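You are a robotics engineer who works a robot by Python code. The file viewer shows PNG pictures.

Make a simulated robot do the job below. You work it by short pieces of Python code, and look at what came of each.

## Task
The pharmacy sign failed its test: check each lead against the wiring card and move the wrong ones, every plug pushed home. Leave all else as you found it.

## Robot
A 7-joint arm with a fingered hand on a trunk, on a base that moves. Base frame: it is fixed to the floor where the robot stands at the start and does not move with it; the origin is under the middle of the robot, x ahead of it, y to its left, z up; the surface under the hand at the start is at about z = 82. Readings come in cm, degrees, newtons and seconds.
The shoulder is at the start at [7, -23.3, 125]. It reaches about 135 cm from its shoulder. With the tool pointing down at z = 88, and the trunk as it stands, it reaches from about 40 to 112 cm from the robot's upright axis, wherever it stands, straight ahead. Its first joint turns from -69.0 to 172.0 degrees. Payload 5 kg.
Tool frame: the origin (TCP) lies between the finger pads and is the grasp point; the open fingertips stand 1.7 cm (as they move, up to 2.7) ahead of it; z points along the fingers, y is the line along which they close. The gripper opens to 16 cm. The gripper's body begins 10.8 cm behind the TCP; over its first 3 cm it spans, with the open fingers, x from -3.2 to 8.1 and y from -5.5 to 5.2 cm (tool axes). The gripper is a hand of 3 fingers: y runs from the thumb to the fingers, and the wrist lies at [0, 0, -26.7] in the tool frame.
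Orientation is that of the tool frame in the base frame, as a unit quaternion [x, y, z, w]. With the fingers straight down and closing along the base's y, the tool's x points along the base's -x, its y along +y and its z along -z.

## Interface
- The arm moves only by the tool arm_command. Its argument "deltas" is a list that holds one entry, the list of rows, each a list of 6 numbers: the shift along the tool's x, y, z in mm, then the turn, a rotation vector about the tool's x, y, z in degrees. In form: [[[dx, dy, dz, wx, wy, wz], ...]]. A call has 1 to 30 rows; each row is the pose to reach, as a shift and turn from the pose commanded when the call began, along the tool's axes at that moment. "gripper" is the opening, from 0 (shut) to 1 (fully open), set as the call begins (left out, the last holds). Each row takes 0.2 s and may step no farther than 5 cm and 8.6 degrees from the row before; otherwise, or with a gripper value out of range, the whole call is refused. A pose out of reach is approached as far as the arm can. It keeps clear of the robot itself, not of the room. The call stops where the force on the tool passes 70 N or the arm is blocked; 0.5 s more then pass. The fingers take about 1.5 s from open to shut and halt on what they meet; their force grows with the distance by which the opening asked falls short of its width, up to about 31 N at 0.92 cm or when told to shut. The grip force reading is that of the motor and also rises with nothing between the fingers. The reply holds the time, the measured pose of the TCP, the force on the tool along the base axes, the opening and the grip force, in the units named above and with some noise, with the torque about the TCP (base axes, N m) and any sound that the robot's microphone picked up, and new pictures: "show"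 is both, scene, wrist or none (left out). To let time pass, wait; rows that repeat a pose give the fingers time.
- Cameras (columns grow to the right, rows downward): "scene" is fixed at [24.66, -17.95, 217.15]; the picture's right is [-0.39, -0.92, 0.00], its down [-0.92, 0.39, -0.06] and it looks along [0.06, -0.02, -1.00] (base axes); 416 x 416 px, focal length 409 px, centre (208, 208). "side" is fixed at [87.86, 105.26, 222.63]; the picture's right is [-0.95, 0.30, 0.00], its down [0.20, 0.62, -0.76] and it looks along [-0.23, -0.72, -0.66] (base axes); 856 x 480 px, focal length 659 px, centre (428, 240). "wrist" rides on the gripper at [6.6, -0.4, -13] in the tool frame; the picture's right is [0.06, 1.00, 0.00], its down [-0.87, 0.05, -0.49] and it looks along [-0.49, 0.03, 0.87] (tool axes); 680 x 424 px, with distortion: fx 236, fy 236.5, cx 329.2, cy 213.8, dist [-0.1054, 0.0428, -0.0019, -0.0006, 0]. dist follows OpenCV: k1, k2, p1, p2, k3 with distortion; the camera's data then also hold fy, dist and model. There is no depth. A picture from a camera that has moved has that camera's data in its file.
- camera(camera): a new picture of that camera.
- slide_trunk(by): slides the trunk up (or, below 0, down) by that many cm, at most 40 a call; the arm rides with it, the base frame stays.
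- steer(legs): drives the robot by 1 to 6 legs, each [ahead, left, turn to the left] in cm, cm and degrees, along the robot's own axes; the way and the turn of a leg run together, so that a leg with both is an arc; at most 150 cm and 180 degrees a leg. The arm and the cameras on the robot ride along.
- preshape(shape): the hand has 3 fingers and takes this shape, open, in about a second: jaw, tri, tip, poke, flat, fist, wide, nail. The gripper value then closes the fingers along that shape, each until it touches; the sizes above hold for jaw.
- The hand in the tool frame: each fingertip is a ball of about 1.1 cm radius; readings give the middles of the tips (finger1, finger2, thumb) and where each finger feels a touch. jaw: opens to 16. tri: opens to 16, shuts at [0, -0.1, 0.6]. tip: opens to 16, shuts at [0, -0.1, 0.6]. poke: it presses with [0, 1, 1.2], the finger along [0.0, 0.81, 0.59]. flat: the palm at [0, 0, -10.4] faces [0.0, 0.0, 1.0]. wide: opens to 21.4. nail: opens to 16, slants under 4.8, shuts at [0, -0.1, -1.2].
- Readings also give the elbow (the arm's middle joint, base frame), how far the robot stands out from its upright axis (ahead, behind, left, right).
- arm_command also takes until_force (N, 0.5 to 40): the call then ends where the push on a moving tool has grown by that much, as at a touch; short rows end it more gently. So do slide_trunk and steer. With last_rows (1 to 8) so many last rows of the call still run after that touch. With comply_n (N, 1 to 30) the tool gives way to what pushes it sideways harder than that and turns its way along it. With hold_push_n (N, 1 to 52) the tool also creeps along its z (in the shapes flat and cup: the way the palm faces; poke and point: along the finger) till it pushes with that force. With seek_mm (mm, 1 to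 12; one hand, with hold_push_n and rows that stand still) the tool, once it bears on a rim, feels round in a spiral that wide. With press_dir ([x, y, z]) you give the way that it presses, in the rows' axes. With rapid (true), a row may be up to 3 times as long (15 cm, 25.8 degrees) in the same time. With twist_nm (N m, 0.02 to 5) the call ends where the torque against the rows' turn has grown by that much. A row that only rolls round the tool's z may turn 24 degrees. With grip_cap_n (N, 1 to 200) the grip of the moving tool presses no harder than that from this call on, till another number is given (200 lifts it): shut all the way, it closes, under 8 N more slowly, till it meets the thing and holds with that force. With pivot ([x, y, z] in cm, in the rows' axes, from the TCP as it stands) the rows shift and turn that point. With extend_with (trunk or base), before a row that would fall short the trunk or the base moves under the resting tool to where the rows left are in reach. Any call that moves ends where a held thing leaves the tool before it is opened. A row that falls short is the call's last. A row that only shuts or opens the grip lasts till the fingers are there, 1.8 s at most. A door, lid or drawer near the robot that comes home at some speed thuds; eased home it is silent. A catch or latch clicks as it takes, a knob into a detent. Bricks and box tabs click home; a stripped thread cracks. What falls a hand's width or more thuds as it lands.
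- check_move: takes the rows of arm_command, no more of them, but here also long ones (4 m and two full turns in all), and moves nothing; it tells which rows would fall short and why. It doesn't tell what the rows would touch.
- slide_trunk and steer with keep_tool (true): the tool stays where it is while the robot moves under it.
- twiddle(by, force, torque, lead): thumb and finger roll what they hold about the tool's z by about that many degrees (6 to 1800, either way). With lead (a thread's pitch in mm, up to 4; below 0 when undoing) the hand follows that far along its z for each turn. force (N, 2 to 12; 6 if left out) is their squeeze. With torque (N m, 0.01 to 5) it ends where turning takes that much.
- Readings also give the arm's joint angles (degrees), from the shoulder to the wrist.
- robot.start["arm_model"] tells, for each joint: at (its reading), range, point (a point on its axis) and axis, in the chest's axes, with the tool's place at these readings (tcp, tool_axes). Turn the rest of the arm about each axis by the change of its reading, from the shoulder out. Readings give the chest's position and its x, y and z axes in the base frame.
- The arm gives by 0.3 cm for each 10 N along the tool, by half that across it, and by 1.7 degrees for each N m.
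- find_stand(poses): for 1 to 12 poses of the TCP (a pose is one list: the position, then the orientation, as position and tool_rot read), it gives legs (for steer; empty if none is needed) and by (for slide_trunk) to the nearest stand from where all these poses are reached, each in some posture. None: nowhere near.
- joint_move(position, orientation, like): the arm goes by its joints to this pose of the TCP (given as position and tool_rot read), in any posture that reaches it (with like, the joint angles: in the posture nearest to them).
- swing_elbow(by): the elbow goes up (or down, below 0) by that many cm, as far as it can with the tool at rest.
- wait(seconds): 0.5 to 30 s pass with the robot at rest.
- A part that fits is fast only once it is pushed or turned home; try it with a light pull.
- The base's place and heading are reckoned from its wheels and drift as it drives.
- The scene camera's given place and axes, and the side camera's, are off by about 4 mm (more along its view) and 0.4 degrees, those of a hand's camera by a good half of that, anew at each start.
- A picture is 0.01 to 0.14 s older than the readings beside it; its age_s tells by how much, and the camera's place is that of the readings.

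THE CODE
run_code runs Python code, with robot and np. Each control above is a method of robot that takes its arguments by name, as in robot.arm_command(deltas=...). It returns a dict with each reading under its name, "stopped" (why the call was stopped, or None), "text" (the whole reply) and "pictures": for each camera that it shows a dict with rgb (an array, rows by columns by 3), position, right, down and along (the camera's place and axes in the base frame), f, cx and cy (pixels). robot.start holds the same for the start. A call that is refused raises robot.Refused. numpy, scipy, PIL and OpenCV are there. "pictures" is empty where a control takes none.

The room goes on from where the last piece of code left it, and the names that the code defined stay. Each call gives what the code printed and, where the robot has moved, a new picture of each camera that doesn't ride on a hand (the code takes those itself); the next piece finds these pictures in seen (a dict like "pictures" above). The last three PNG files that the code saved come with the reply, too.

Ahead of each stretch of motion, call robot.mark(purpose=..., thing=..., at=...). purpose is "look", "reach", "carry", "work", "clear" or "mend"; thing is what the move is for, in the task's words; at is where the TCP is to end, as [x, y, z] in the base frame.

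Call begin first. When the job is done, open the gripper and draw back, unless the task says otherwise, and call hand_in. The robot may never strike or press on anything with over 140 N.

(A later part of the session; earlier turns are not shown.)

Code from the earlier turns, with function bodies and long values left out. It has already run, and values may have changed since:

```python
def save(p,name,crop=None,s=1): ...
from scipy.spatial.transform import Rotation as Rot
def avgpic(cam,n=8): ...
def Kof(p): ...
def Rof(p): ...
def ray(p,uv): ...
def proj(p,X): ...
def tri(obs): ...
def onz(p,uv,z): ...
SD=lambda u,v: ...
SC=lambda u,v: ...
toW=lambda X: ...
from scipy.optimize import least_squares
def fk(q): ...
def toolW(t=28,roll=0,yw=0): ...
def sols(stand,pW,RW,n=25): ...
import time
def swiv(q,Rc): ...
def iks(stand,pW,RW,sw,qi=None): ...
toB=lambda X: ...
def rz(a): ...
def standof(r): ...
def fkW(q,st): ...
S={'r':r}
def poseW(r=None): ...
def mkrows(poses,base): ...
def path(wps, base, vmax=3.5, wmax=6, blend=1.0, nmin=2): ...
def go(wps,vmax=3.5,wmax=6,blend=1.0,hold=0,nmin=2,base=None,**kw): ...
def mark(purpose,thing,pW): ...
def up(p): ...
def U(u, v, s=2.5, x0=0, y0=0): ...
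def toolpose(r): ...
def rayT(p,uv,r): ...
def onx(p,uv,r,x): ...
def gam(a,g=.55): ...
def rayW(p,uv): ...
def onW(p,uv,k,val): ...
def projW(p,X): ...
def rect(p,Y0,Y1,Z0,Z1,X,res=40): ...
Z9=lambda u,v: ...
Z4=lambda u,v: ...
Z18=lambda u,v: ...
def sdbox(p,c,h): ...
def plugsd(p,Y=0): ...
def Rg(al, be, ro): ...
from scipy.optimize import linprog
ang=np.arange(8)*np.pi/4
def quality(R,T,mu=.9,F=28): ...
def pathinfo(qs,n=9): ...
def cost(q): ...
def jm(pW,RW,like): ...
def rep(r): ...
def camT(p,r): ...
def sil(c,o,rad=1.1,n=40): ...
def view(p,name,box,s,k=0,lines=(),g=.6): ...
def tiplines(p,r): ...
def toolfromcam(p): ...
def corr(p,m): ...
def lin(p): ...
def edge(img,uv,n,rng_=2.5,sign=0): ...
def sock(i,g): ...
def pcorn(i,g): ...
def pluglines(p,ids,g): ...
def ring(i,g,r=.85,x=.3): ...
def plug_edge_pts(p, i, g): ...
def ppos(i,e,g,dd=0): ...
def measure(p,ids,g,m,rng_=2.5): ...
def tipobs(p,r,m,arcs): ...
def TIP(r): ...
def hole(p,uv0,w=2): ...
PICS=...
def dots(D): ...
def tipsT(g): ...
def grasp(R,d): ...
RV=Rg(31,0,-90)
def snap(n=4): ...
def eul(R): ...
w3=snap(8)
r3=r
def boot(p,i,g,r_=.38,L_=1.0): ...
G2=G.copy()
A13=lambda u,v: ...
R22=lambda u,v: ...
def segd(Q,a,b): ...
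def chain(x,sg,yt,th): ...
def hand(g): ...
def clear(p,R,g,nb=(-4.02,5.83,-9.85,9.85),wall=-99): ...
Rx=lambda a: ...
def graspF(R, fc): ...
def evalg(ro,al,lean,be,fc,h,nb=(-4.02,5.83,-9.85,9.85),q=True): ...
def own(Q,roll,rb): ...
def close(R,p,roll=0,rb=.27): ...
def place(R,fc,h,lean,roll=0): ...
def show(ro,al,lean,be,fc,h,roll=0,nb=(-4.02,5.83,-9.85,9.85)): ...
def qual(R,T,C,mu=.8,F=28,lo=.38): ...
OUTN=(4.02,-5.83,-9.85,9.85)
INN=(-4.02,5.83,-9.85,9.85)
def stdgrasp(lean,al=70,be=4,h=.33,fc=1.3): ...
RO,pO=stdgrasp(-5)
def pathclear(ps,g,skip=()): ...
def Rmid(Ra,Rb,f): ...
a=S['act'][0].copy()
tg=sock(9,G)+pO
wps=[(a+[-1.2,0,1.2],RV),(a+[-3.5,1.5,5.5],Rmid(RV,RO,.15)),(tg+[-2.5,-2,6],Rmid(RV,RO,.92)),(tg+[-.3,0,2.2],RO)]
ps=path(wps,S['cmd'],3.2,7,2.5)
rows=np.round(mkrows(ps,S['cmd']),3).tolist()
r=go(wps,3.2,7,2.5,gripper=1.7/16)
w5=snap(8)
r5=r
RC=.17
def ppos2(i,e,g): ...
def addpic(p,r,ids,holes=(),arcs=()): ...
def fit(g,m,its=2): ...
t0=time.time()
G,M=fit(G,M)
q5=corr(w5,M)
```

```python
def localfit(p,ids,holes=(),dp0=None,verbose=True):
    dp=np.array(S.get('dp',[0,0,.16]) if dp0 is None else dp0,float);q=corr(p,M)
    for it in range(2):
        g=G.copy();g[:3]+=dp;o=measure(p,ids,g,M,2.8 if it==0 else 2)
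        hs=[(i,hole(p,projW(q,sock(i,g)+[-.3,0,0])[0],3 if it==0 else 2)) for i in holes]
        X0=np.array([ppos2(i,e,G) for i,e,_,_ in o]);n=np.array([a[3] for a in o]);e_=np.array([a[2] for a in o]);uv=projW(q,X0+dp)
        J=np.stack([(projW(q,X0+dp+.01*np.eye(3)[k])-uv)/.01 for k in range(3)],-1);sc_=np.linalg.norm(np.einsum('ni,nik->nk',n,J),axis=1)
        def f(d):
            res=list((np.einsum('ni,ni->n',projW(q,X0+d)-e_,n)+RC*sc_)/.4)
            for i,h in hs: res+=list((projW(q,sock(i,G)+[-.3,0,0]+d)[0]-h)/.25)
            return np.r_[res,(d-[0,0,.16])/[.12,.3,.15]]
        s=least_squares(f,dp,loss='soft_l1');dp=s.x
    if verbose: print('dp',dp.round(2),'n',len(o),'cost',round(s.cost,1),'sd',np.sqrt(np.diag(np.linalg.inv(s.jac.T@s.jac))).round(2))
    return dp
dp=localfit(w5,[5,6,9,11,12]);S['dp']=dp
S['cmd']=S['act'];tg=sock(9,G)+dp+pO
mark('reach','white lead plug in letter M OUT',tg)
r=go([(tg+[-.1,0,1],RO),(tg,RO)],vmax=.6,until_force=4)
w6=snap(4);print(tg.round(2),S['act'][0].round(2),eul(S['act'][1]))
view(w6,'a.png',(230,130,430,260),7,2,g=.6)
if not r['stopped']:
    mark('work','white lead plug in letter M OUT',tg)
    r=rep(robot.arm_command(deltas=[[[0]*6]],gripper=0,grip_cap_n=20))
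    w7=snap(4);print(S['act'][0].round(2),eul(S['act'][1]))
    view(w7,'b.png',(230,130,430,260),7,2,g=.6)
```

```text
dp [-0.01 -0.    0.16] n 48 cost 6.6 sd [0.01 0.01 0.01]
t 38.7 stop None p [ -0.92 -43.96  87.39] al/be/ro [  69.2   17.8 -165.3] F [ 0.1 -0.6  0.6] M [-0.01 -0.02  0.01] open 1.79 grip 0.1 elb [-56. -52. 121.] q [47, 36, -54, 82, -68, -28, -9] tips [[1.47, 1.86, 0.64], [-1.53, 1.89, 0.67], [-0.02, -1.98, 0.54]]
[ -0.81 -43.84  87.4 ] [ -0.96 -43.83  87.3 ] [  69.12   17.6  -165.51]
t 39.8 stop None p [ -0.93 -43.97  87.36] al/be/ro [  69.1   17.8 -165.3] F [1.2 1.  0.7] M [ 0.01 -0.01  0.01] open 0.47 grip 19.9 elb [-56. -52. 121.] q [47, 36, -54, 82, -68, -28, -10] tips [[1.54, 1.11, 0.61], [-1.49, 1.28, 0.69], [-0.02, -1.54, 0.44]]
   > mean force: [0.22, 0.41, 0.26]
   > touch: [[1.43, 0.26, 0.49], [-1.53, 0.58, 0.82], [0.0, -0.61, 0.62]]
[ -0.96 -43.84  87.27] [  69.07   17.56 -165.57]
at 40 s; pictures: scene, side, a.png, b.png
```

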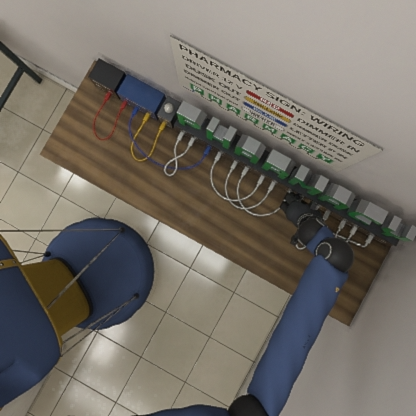

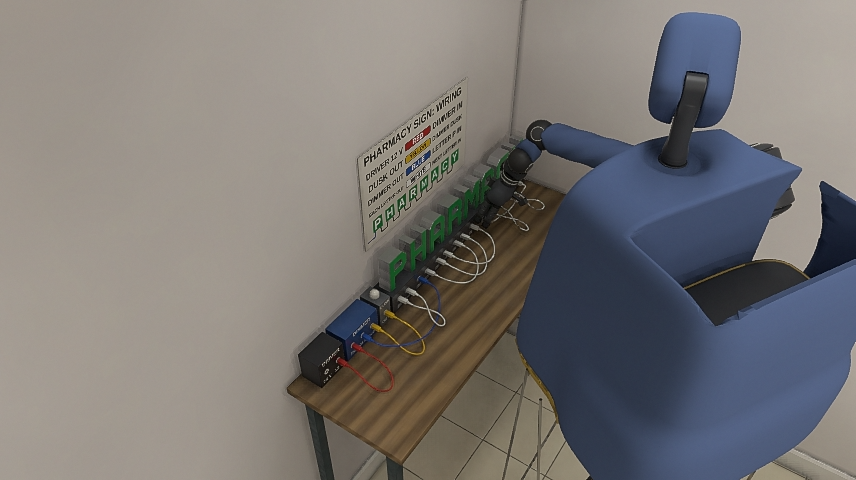

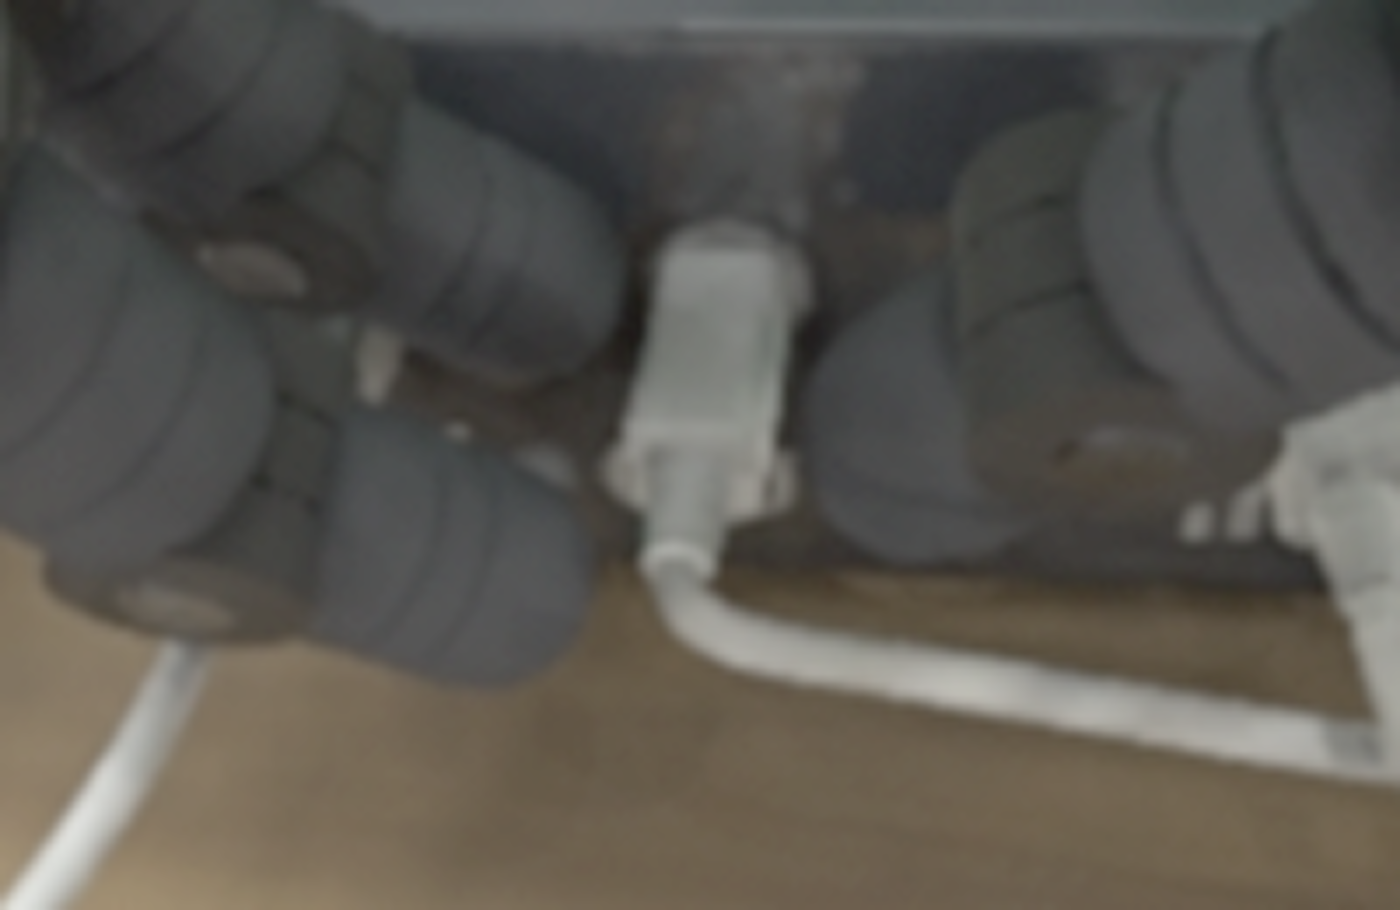

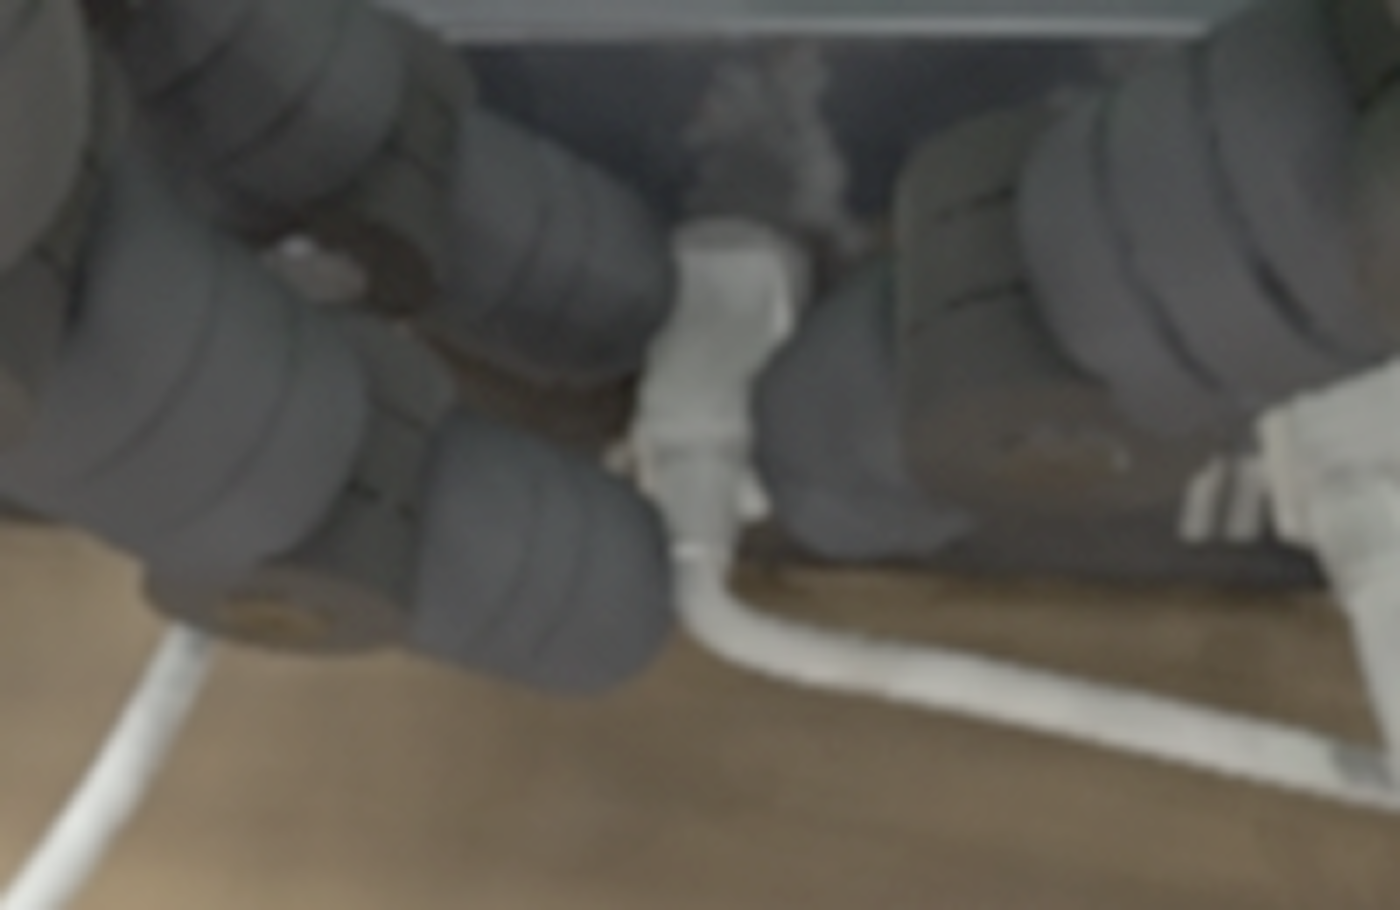

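```python
g9=(S['act'][0].copy(),S['act'][1].copy());c9=S['cmd'][0].copy()
mark('work','white lead plug in letter M OUT',c9+[-2.2,0,0])
r=go([(c9+[-2.2,0,0],RO)],vmax=.5,until_force=25)
w8=snap(8);r8=r;print(S['act'][0].round(2),eul(S['act'][1]))
view(w8,'b.png',(230,130,430,260),7,2,g=.6)
save(gam(up(w8),.7),'w.png',s=2)
```

```text
t 41.7 stop None p [ -3.   -43.81  87.12] al/be/ro [  69.5   17.5 -165.4] F [ 0.5 -0.  -0.5] M [ 0.03 -0.02  0.  ] open 0.41 grip 20.2 elb [-58. -53. 121.] q [46, 37, -54, 84, -68, -28, -8] tips [[1.54, 1.11, 0.61], [-1.49, 1.28, 0.69], [-0.02, -1.54, 0.44]]
   > touch: [[1.44, 0.39, 0.52], [-1.43, 0.48, 0.81], [0.04, -0.61, 0.74]]
   > heard: pop
[ -2.96 -43.83  87.25] [  69.53   17.57 -165.44]
at 42 s; pictures: scene, side, b.png, w.png
```

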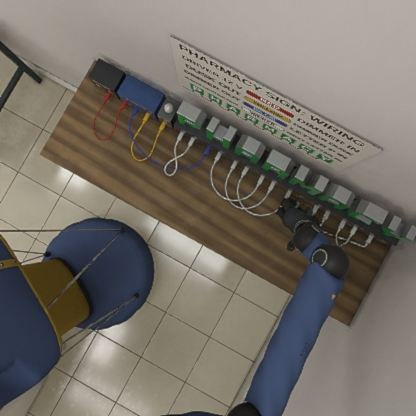

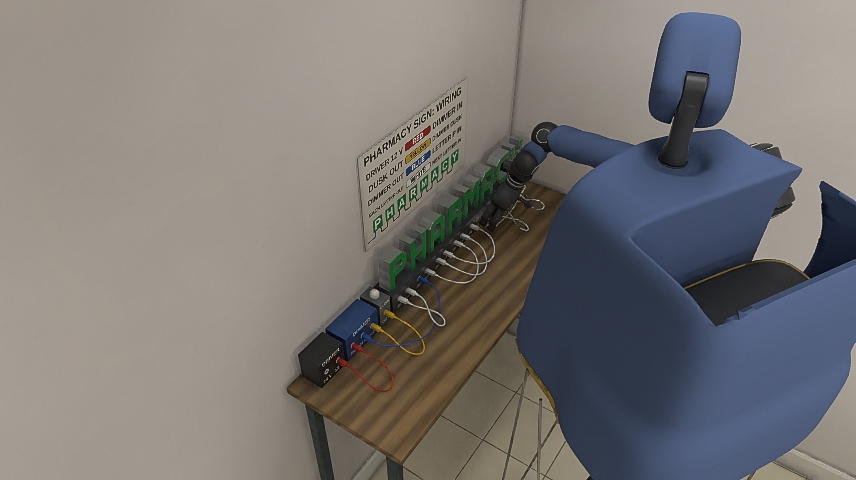

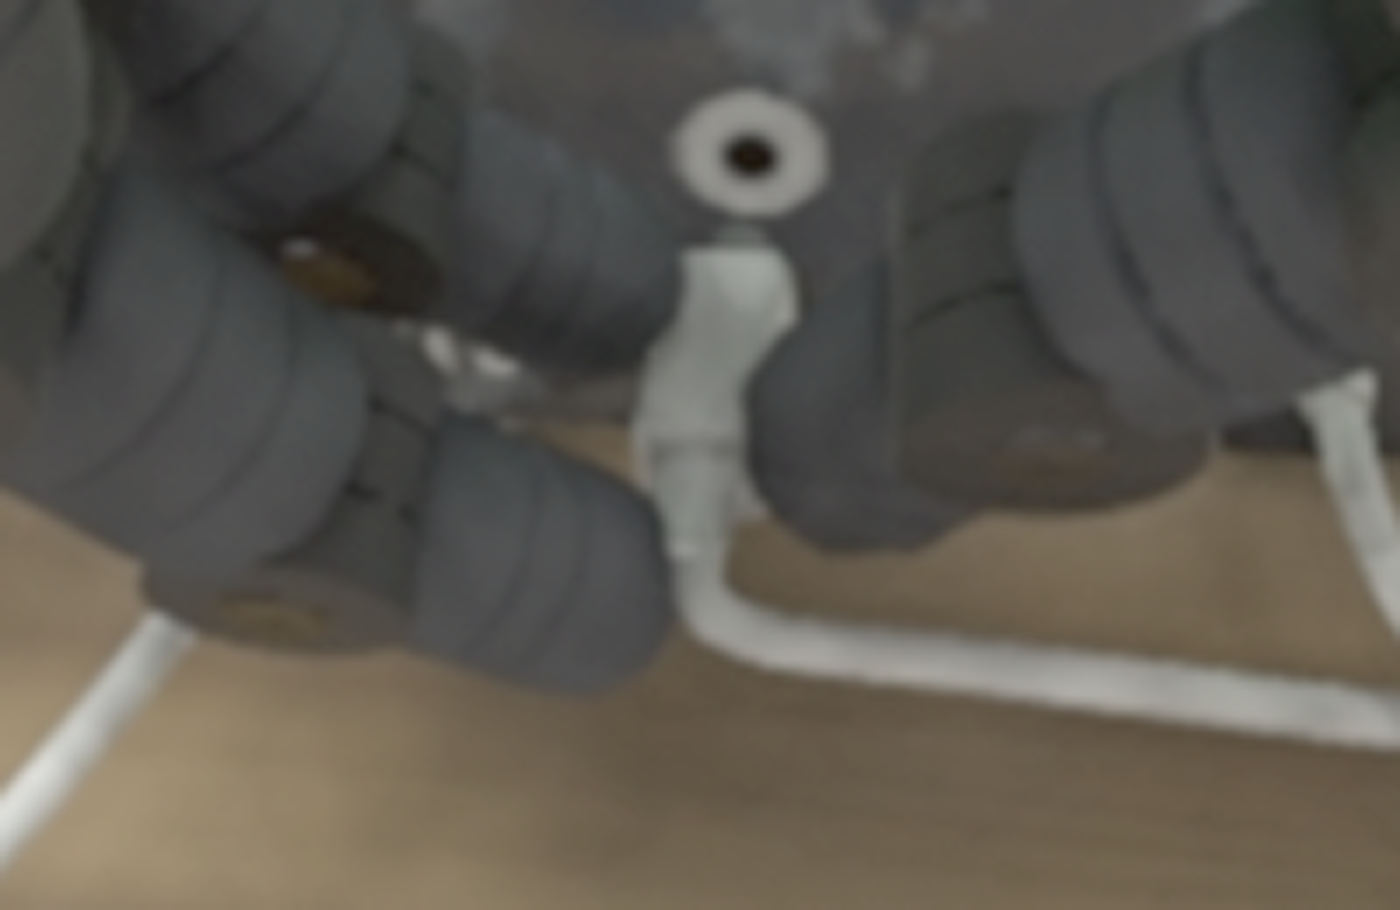

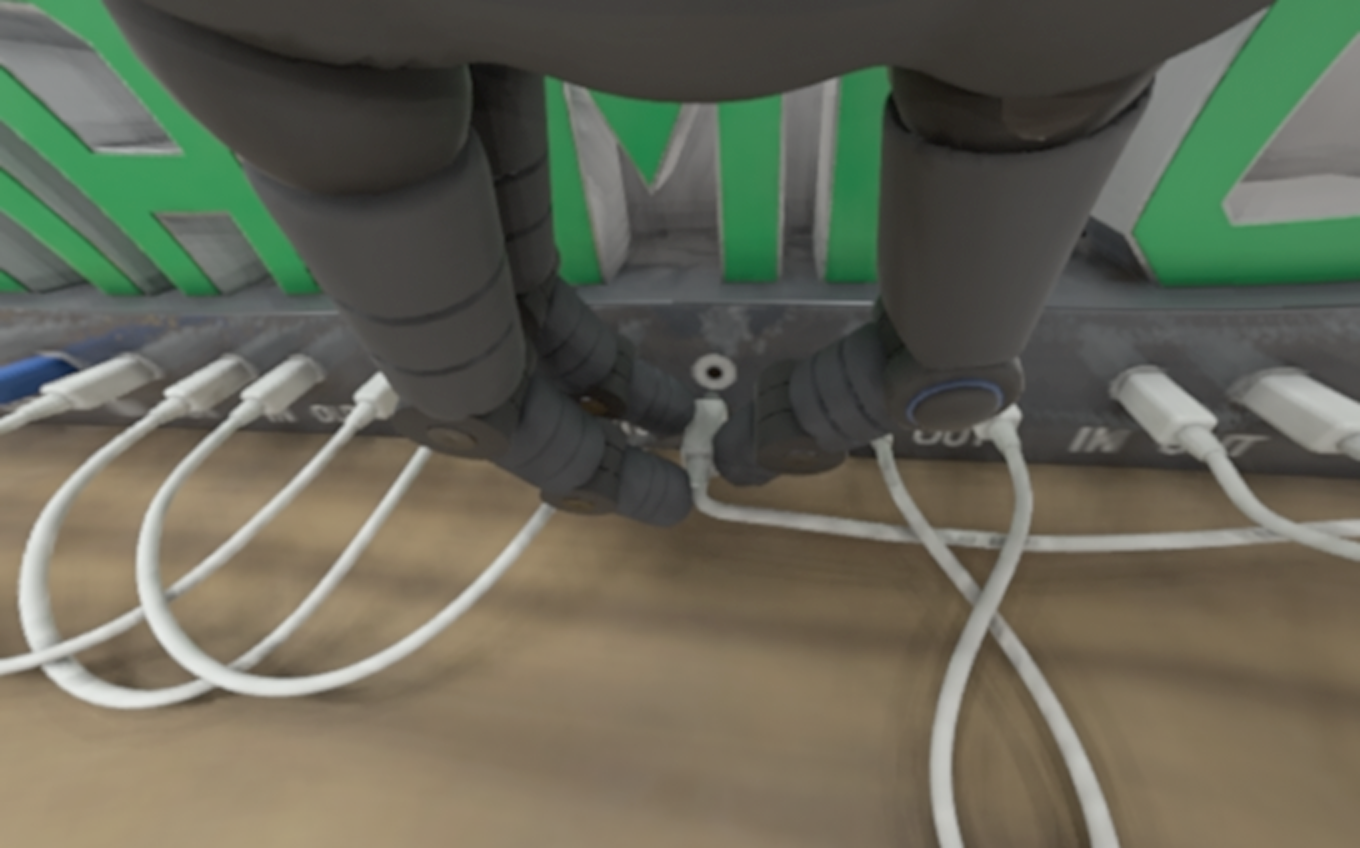

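```python
view(w8,'a.png',(0,110,260,210),6,2,g=1)
view(w5,'b.png',(0,60,260,160),6,2,g=1)
sc4=avgpic('scene');save(gam(sc4['rgb']),'sc.png',(275,175,395,285),11)
```

```text
at 42 s; pictures: a.png, b.png, sc.png
```

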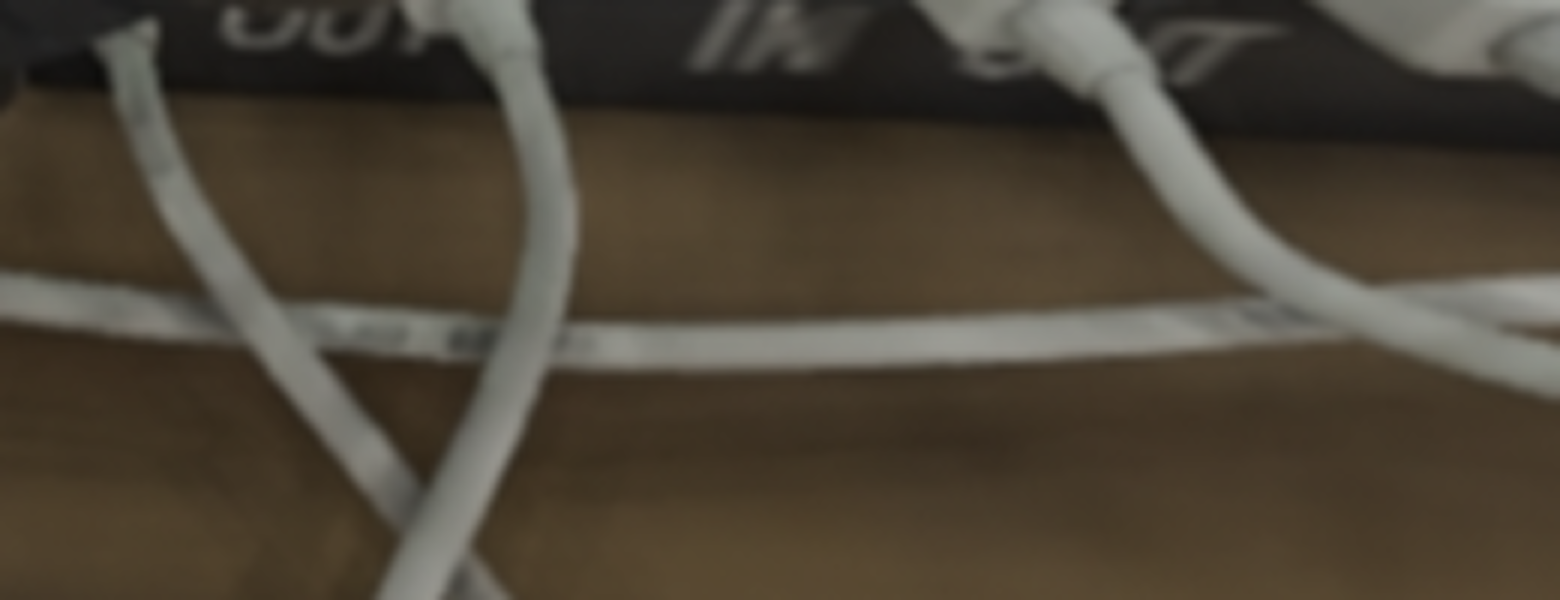

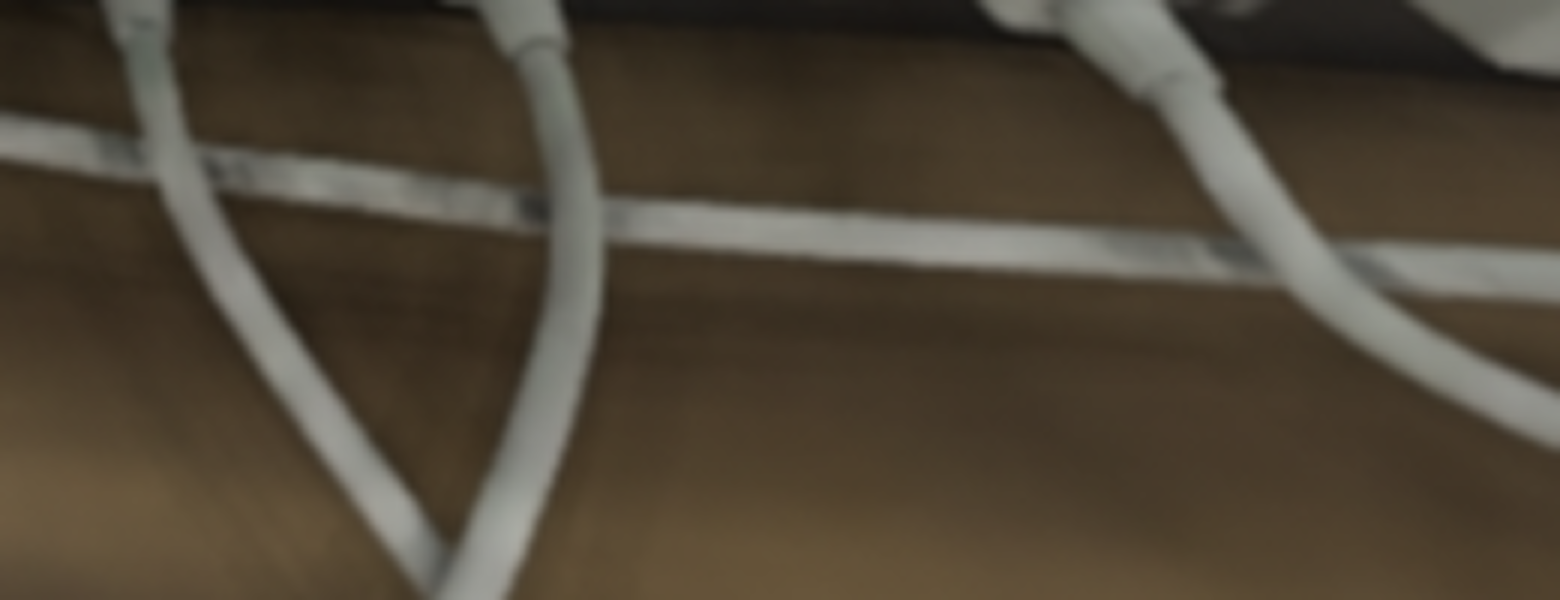

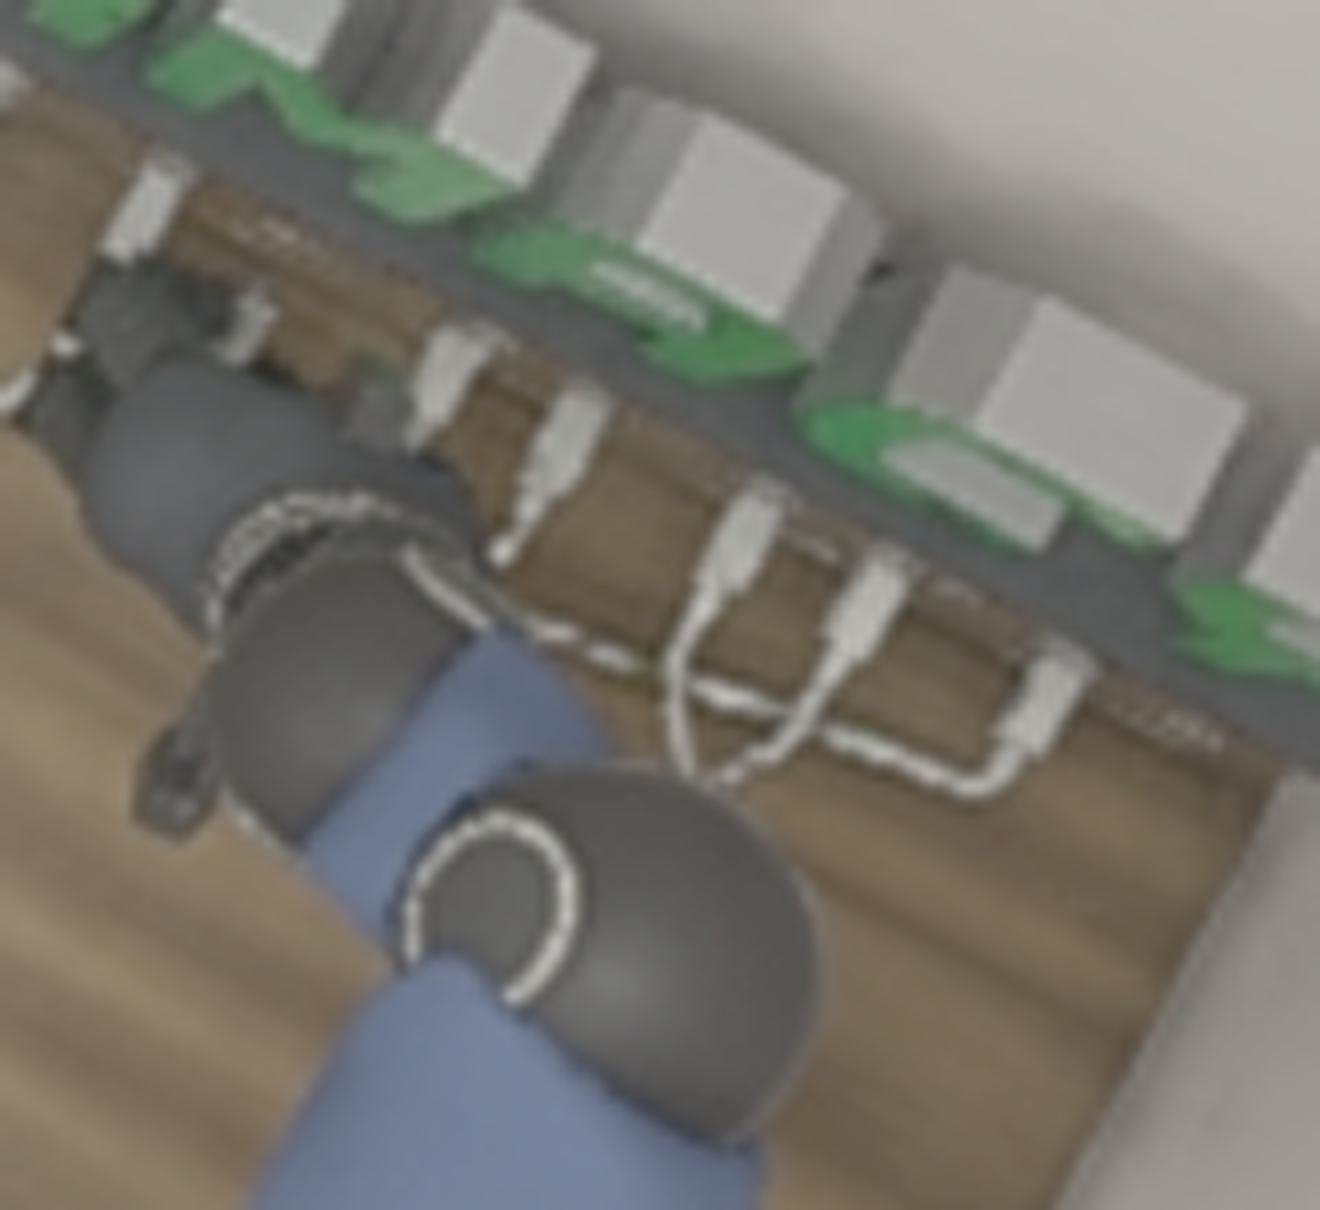

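```python
Rz=lambda a:Rot.from_euler('z',a,degrees=True).as_matrix()
Bt=sock(14,G)+[-4.1,0,0];bo=np.array([-1.3,.15,0])
wps=[]
for th,rho,yw,z in [(12,25.2,10,87.1),(24,24.6,22,86.8),(36,24.2,34,86.3),(48,23.8,45,85.7),(57,23.2,52,85.1),(60,22.9,55,84.35)]:
    b=Bt+rho*np.array([-np.sin(np.radians(th)),np.cos(np.radians(th)),0]);p=b-Rz(yw)@bo;p[2]=z
    wps.append((p,Rz(yw)@Rx(-5*(th>40)*(th-40)/20)@RO));print(p.round(1))
S['cmd']=S['act']
ps=path(wps,S['cmd'],1.8,4,3);print(len(ps),robot.check_move(deltas=[np.round(mkrows(ps,S['cmd']),3).tolist()])['text'])
mark('carry','white lead plug from letter M OUT',wps[-1][0])
r=go(wps,1.8,4,3)
w9=snap(4);print(S['act'][0].round(2),eul(S['act'][1]))
save(gam(up(w9),.7),'w.png',s=2)
sc4=avgpic('scene');save(gam(sc4['rgb']),'sc.png',(255,175,395,315),8)
```

```text
[ -6.2 -44.5  87.1]
[-11.  -46.4  86.8]
[-15.3 -49.   86.3]
[-18.9 -52.4  85.7]
[-20.8 -55.6  85.1]
[-21.2 -56.8  84.4]
19 every row is in reach
fingertips at the last pose, as now bent (base frame): [[-3.0, -39.1, 83.2], [-0.1, -38.5, 84.1], [-1.3, -41.5, 83.8]]
t 45.7 stop None p [-21.18 -56.54  84.53] al/be/ro [ 70.   58.9 179.9] F [-0.7  0.4  3.7] M [-0.    0.08  0.01] open 0.43 grip 19.8 elb [-69. -58. 128.] q [46, 52, -60, 79, -72, -5, -72] tips [[1.54, 1.11, 0.61], [-1.49, 1.28, 0.69], [-0.02, -1.54, 0.44]]
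   > touch: [[1.61, 0.51, 0.81], [-1.37, 0.5, 0.73], [-0.01, -0.64, 0.69]]
[-21.27 -56.45  84.48] [  69.97   59.31 -179.69]
at 46 s; pictures: scene, side, w.png, sc.png
```

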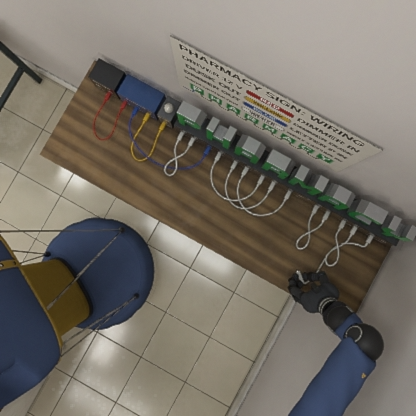

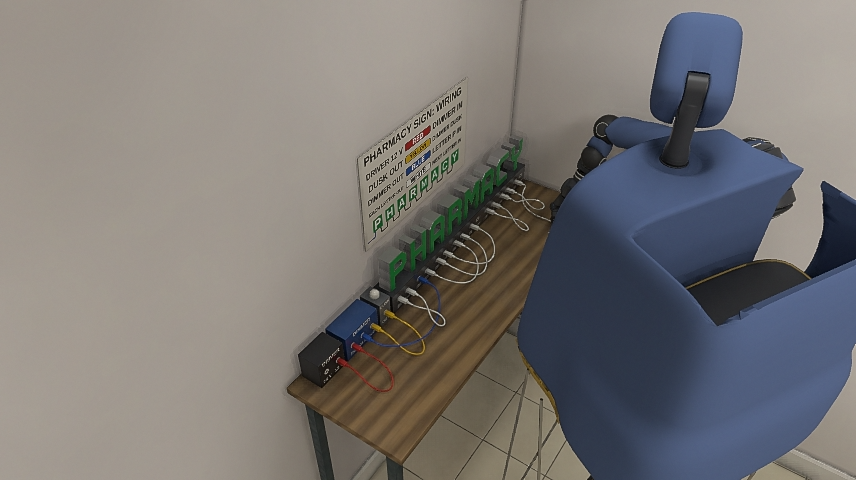

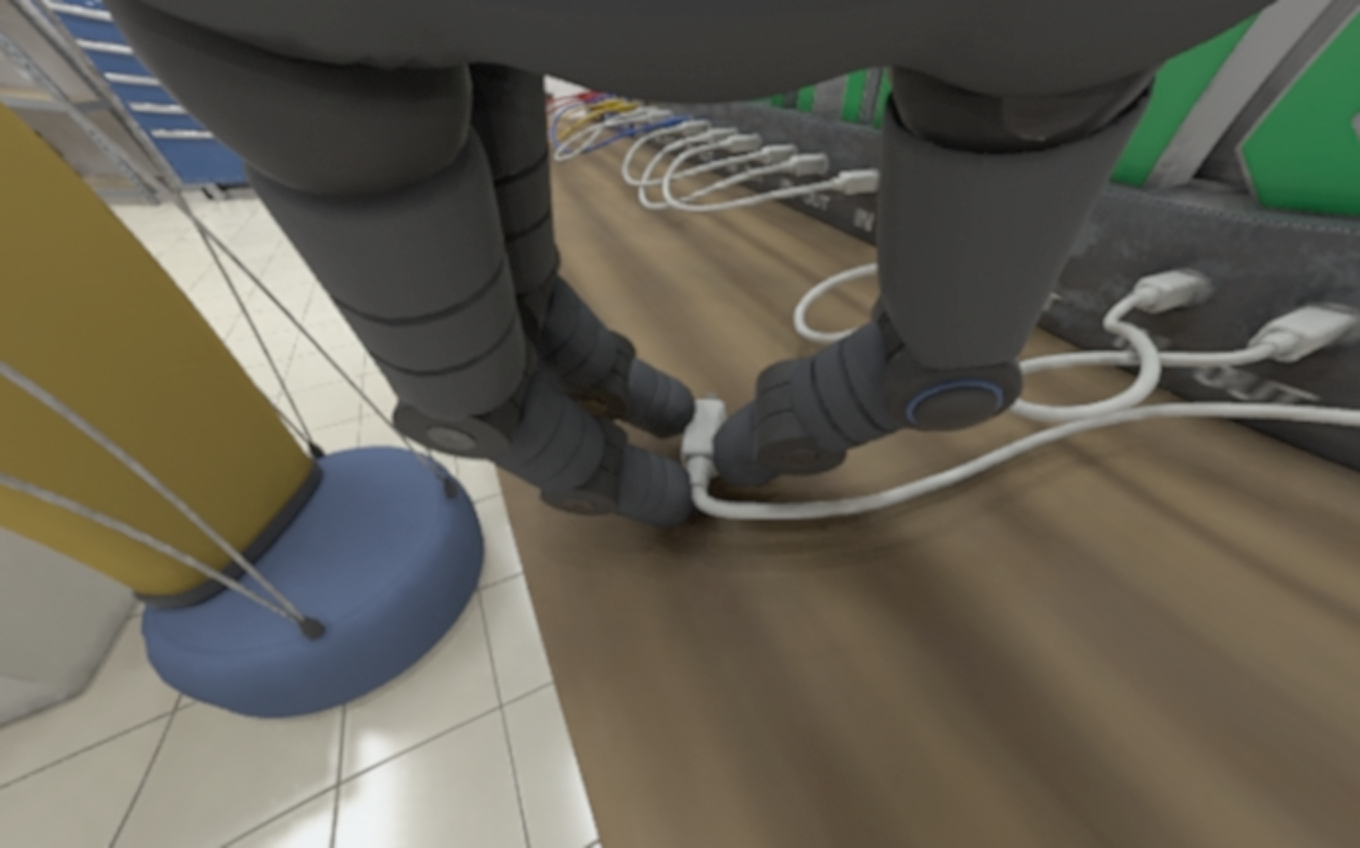

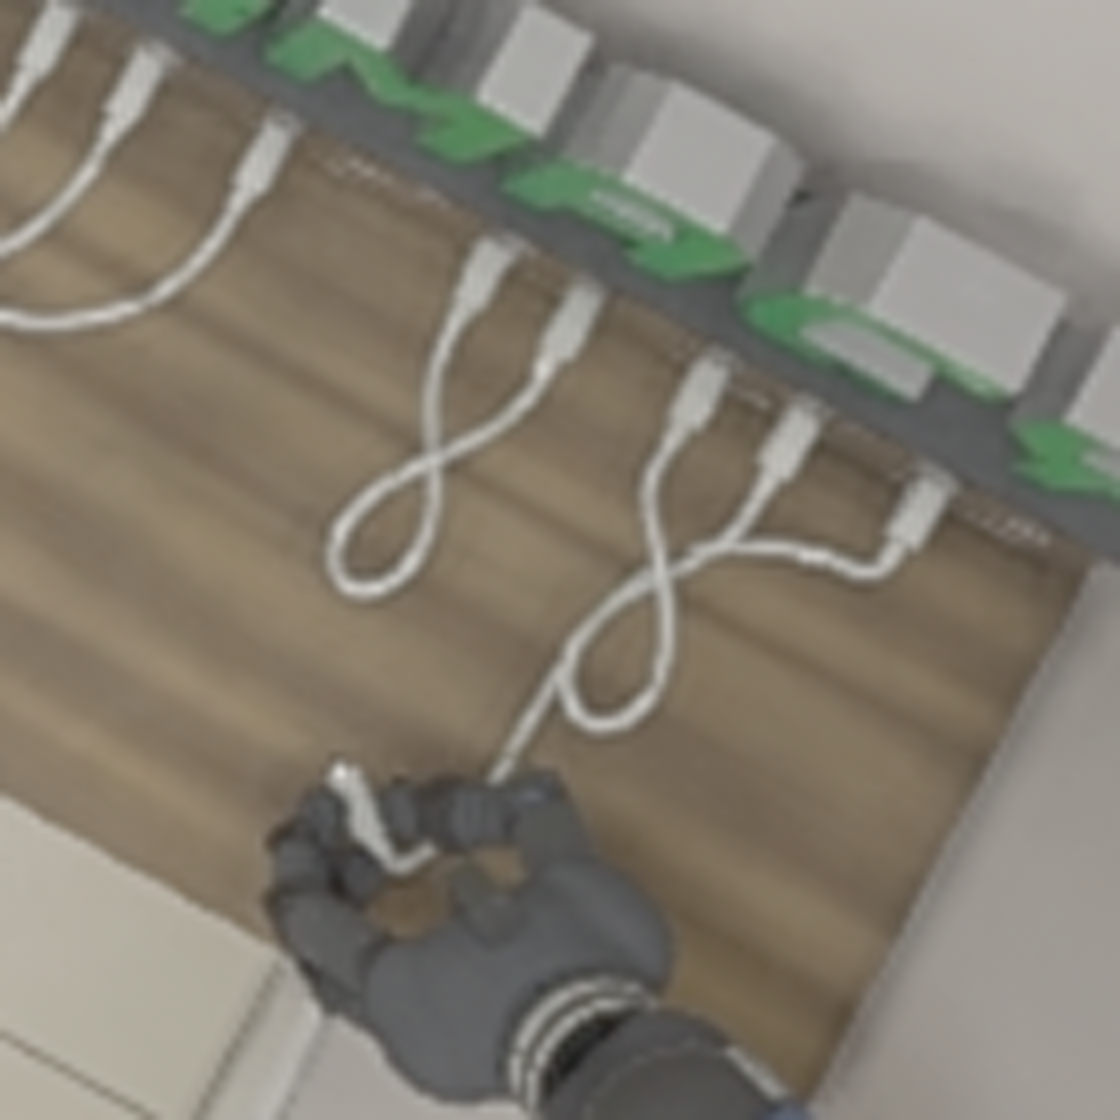

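```python
S['cmd']=(S['act'][0]+[0,0,-.1],S['act'][1]);a,Ra=S['cmd']
mark('clear','white lead plug from letter M OUT',a+[0,0,4])
r=rep(robot.arm_command(deltas=[[[0]*6]],gripper=1.9/16))
w10=snap(4);save(gam(up(w10),.7),'w.png',s=2)
```

```text
t 46.8 stop None p [-21.3  -56.72  84.42] al/be/ro [ 70.3  58.3 179.3] F [ 1.2 -0.7  3.2] M [-0.04  0.01  0.02] open 2.01 grip 0.2 elb [-69. -59. 128.] q [46, 52, -60, 79, -72, -5, -72] tips [[1.49, 2.01, 0.57], [-1.48, 2.15, 0.63], [0.0, -2.17, 0.6]]
   > mean force: [0.15, -0.28, 2.18]
   > touch: [[2.06, 1.83, 1.78], -, -]
at 47 s; pictures: scene, side, w.png
```

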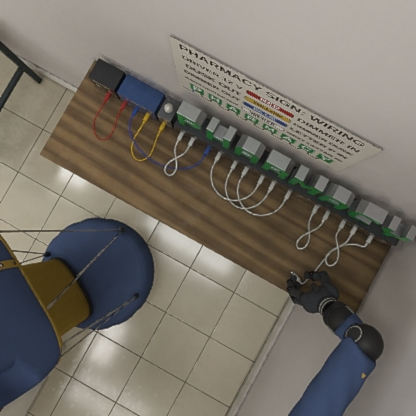

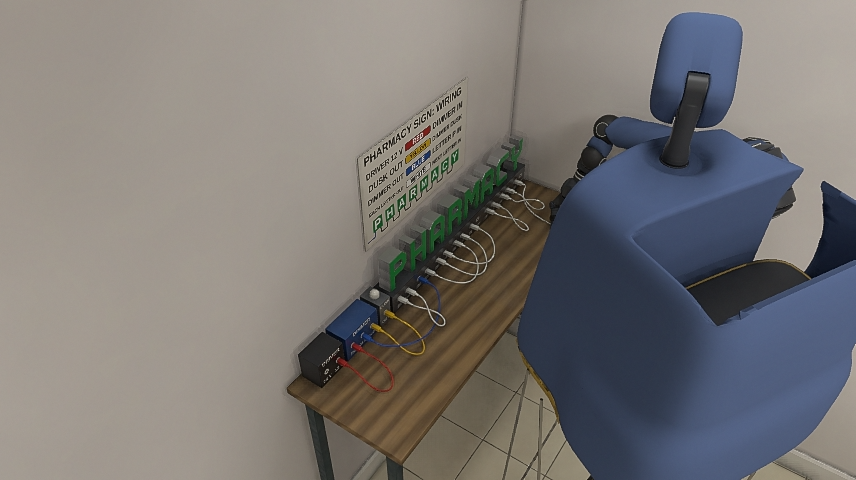

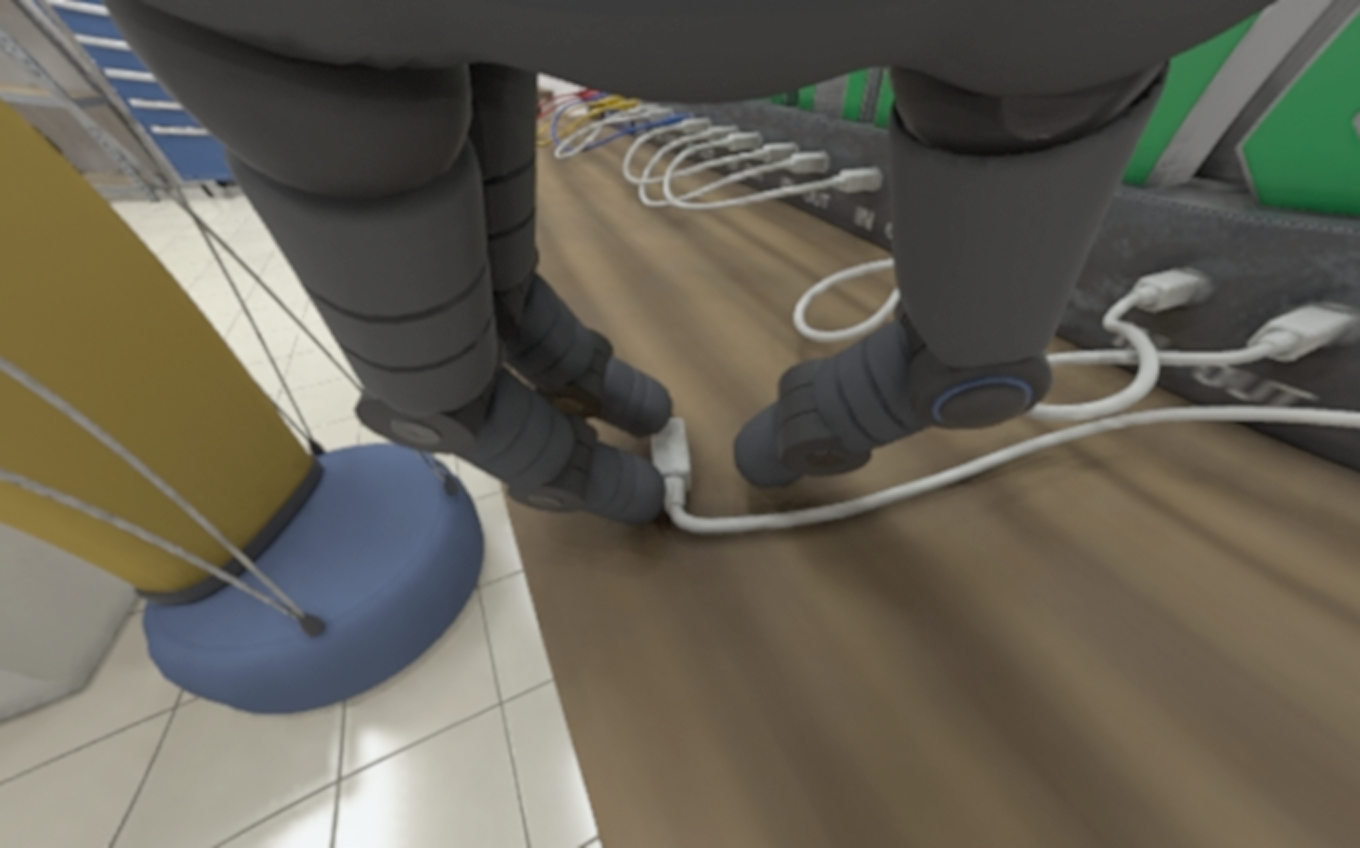

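```python
def sync(w=.4):
    a,Ra=S['act']
    if S.get('cmd') is None: S['cmd']=(a.copy(),Ra.copy());return
    c,Rc=S['cmd'];print('   act-cmd',(a-c).round(2),Rot.from_matrix(Ra@Rc.T).as_rotvec(degrees=True).round(1))
    S['cmd']=(c+w*(a-c),Rmid(Rc,Ra,w))
a,Ra=S['cmd'];tg=sock(5,G)+S['dp']+pO
wps=[(a+[0,0,4.5],Ra),(tg+[-4,-4,5.5],Rmid(Ra,RO,.9)),(tg+[-.3,0,2.2],RO)]
ps=path(wps,S['cmd'],3.4,7,3);print(len(ps),pathclear(ps[3:],2.0).min(0).round(2),robot.check_move(deltas=[np.round(mkrows(ps,S['cmd']),3).tolist()])['text'])
mark('reach','white lead plug in first letter A OUT',wps[-1][0])
r=go(wps,3.4,7,3)
w11=snap(8);sync();dp=localfit(w11,[1,3,5,7,8]);S['dp']=dp
g=G.copy();g[:3]+=dp
save(gam(up(w11),.7),'w.png',s=2)
view(w11,'a.png',(150,130,520,240),4,2,pluglines(corr(w11,M),[3,4,5,6,7,8],g))
sc4=avgpic('scene');save(gam(sc4['rgb']),'sc.png',(255,175,395,315),8)
```

```text
17 [ 5.35  0.54  1.35  1.61 12.74] every row is in reach
fingertips at the last pose, as now bent (base frame): [[37.0, -33.5, 88.6], [38.9, -35.6, 89.5], [34.8, -37.4, 88.8]]
t 50.8 stop None p [ -1.21 -24.51  89.47] al/be/ro [  68.7   16.8 -166.4] F [ 0.4 -0.1 -0.2] M [-0.02  0.03  0.01] open 1.76 grip 0.0 elb [-51. -49. 120.] q [48, 30, -62, 96, -71, -37, 11] tips [[1.48, 2.05, 0.71], [-1.43, 1.98, 0.71], [0.07, -2.08, 0.49]]
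   act-cmd [-0.23 -0.18 -0.07] [ 0.1 -0.4  0.1]
dp [-0.08  0.03  0.04] n 42 cost 12.8 sd [0.02 0.01 0.01]
at 51 s; pictures: scene, side, w.png, a.png, sc.png
```

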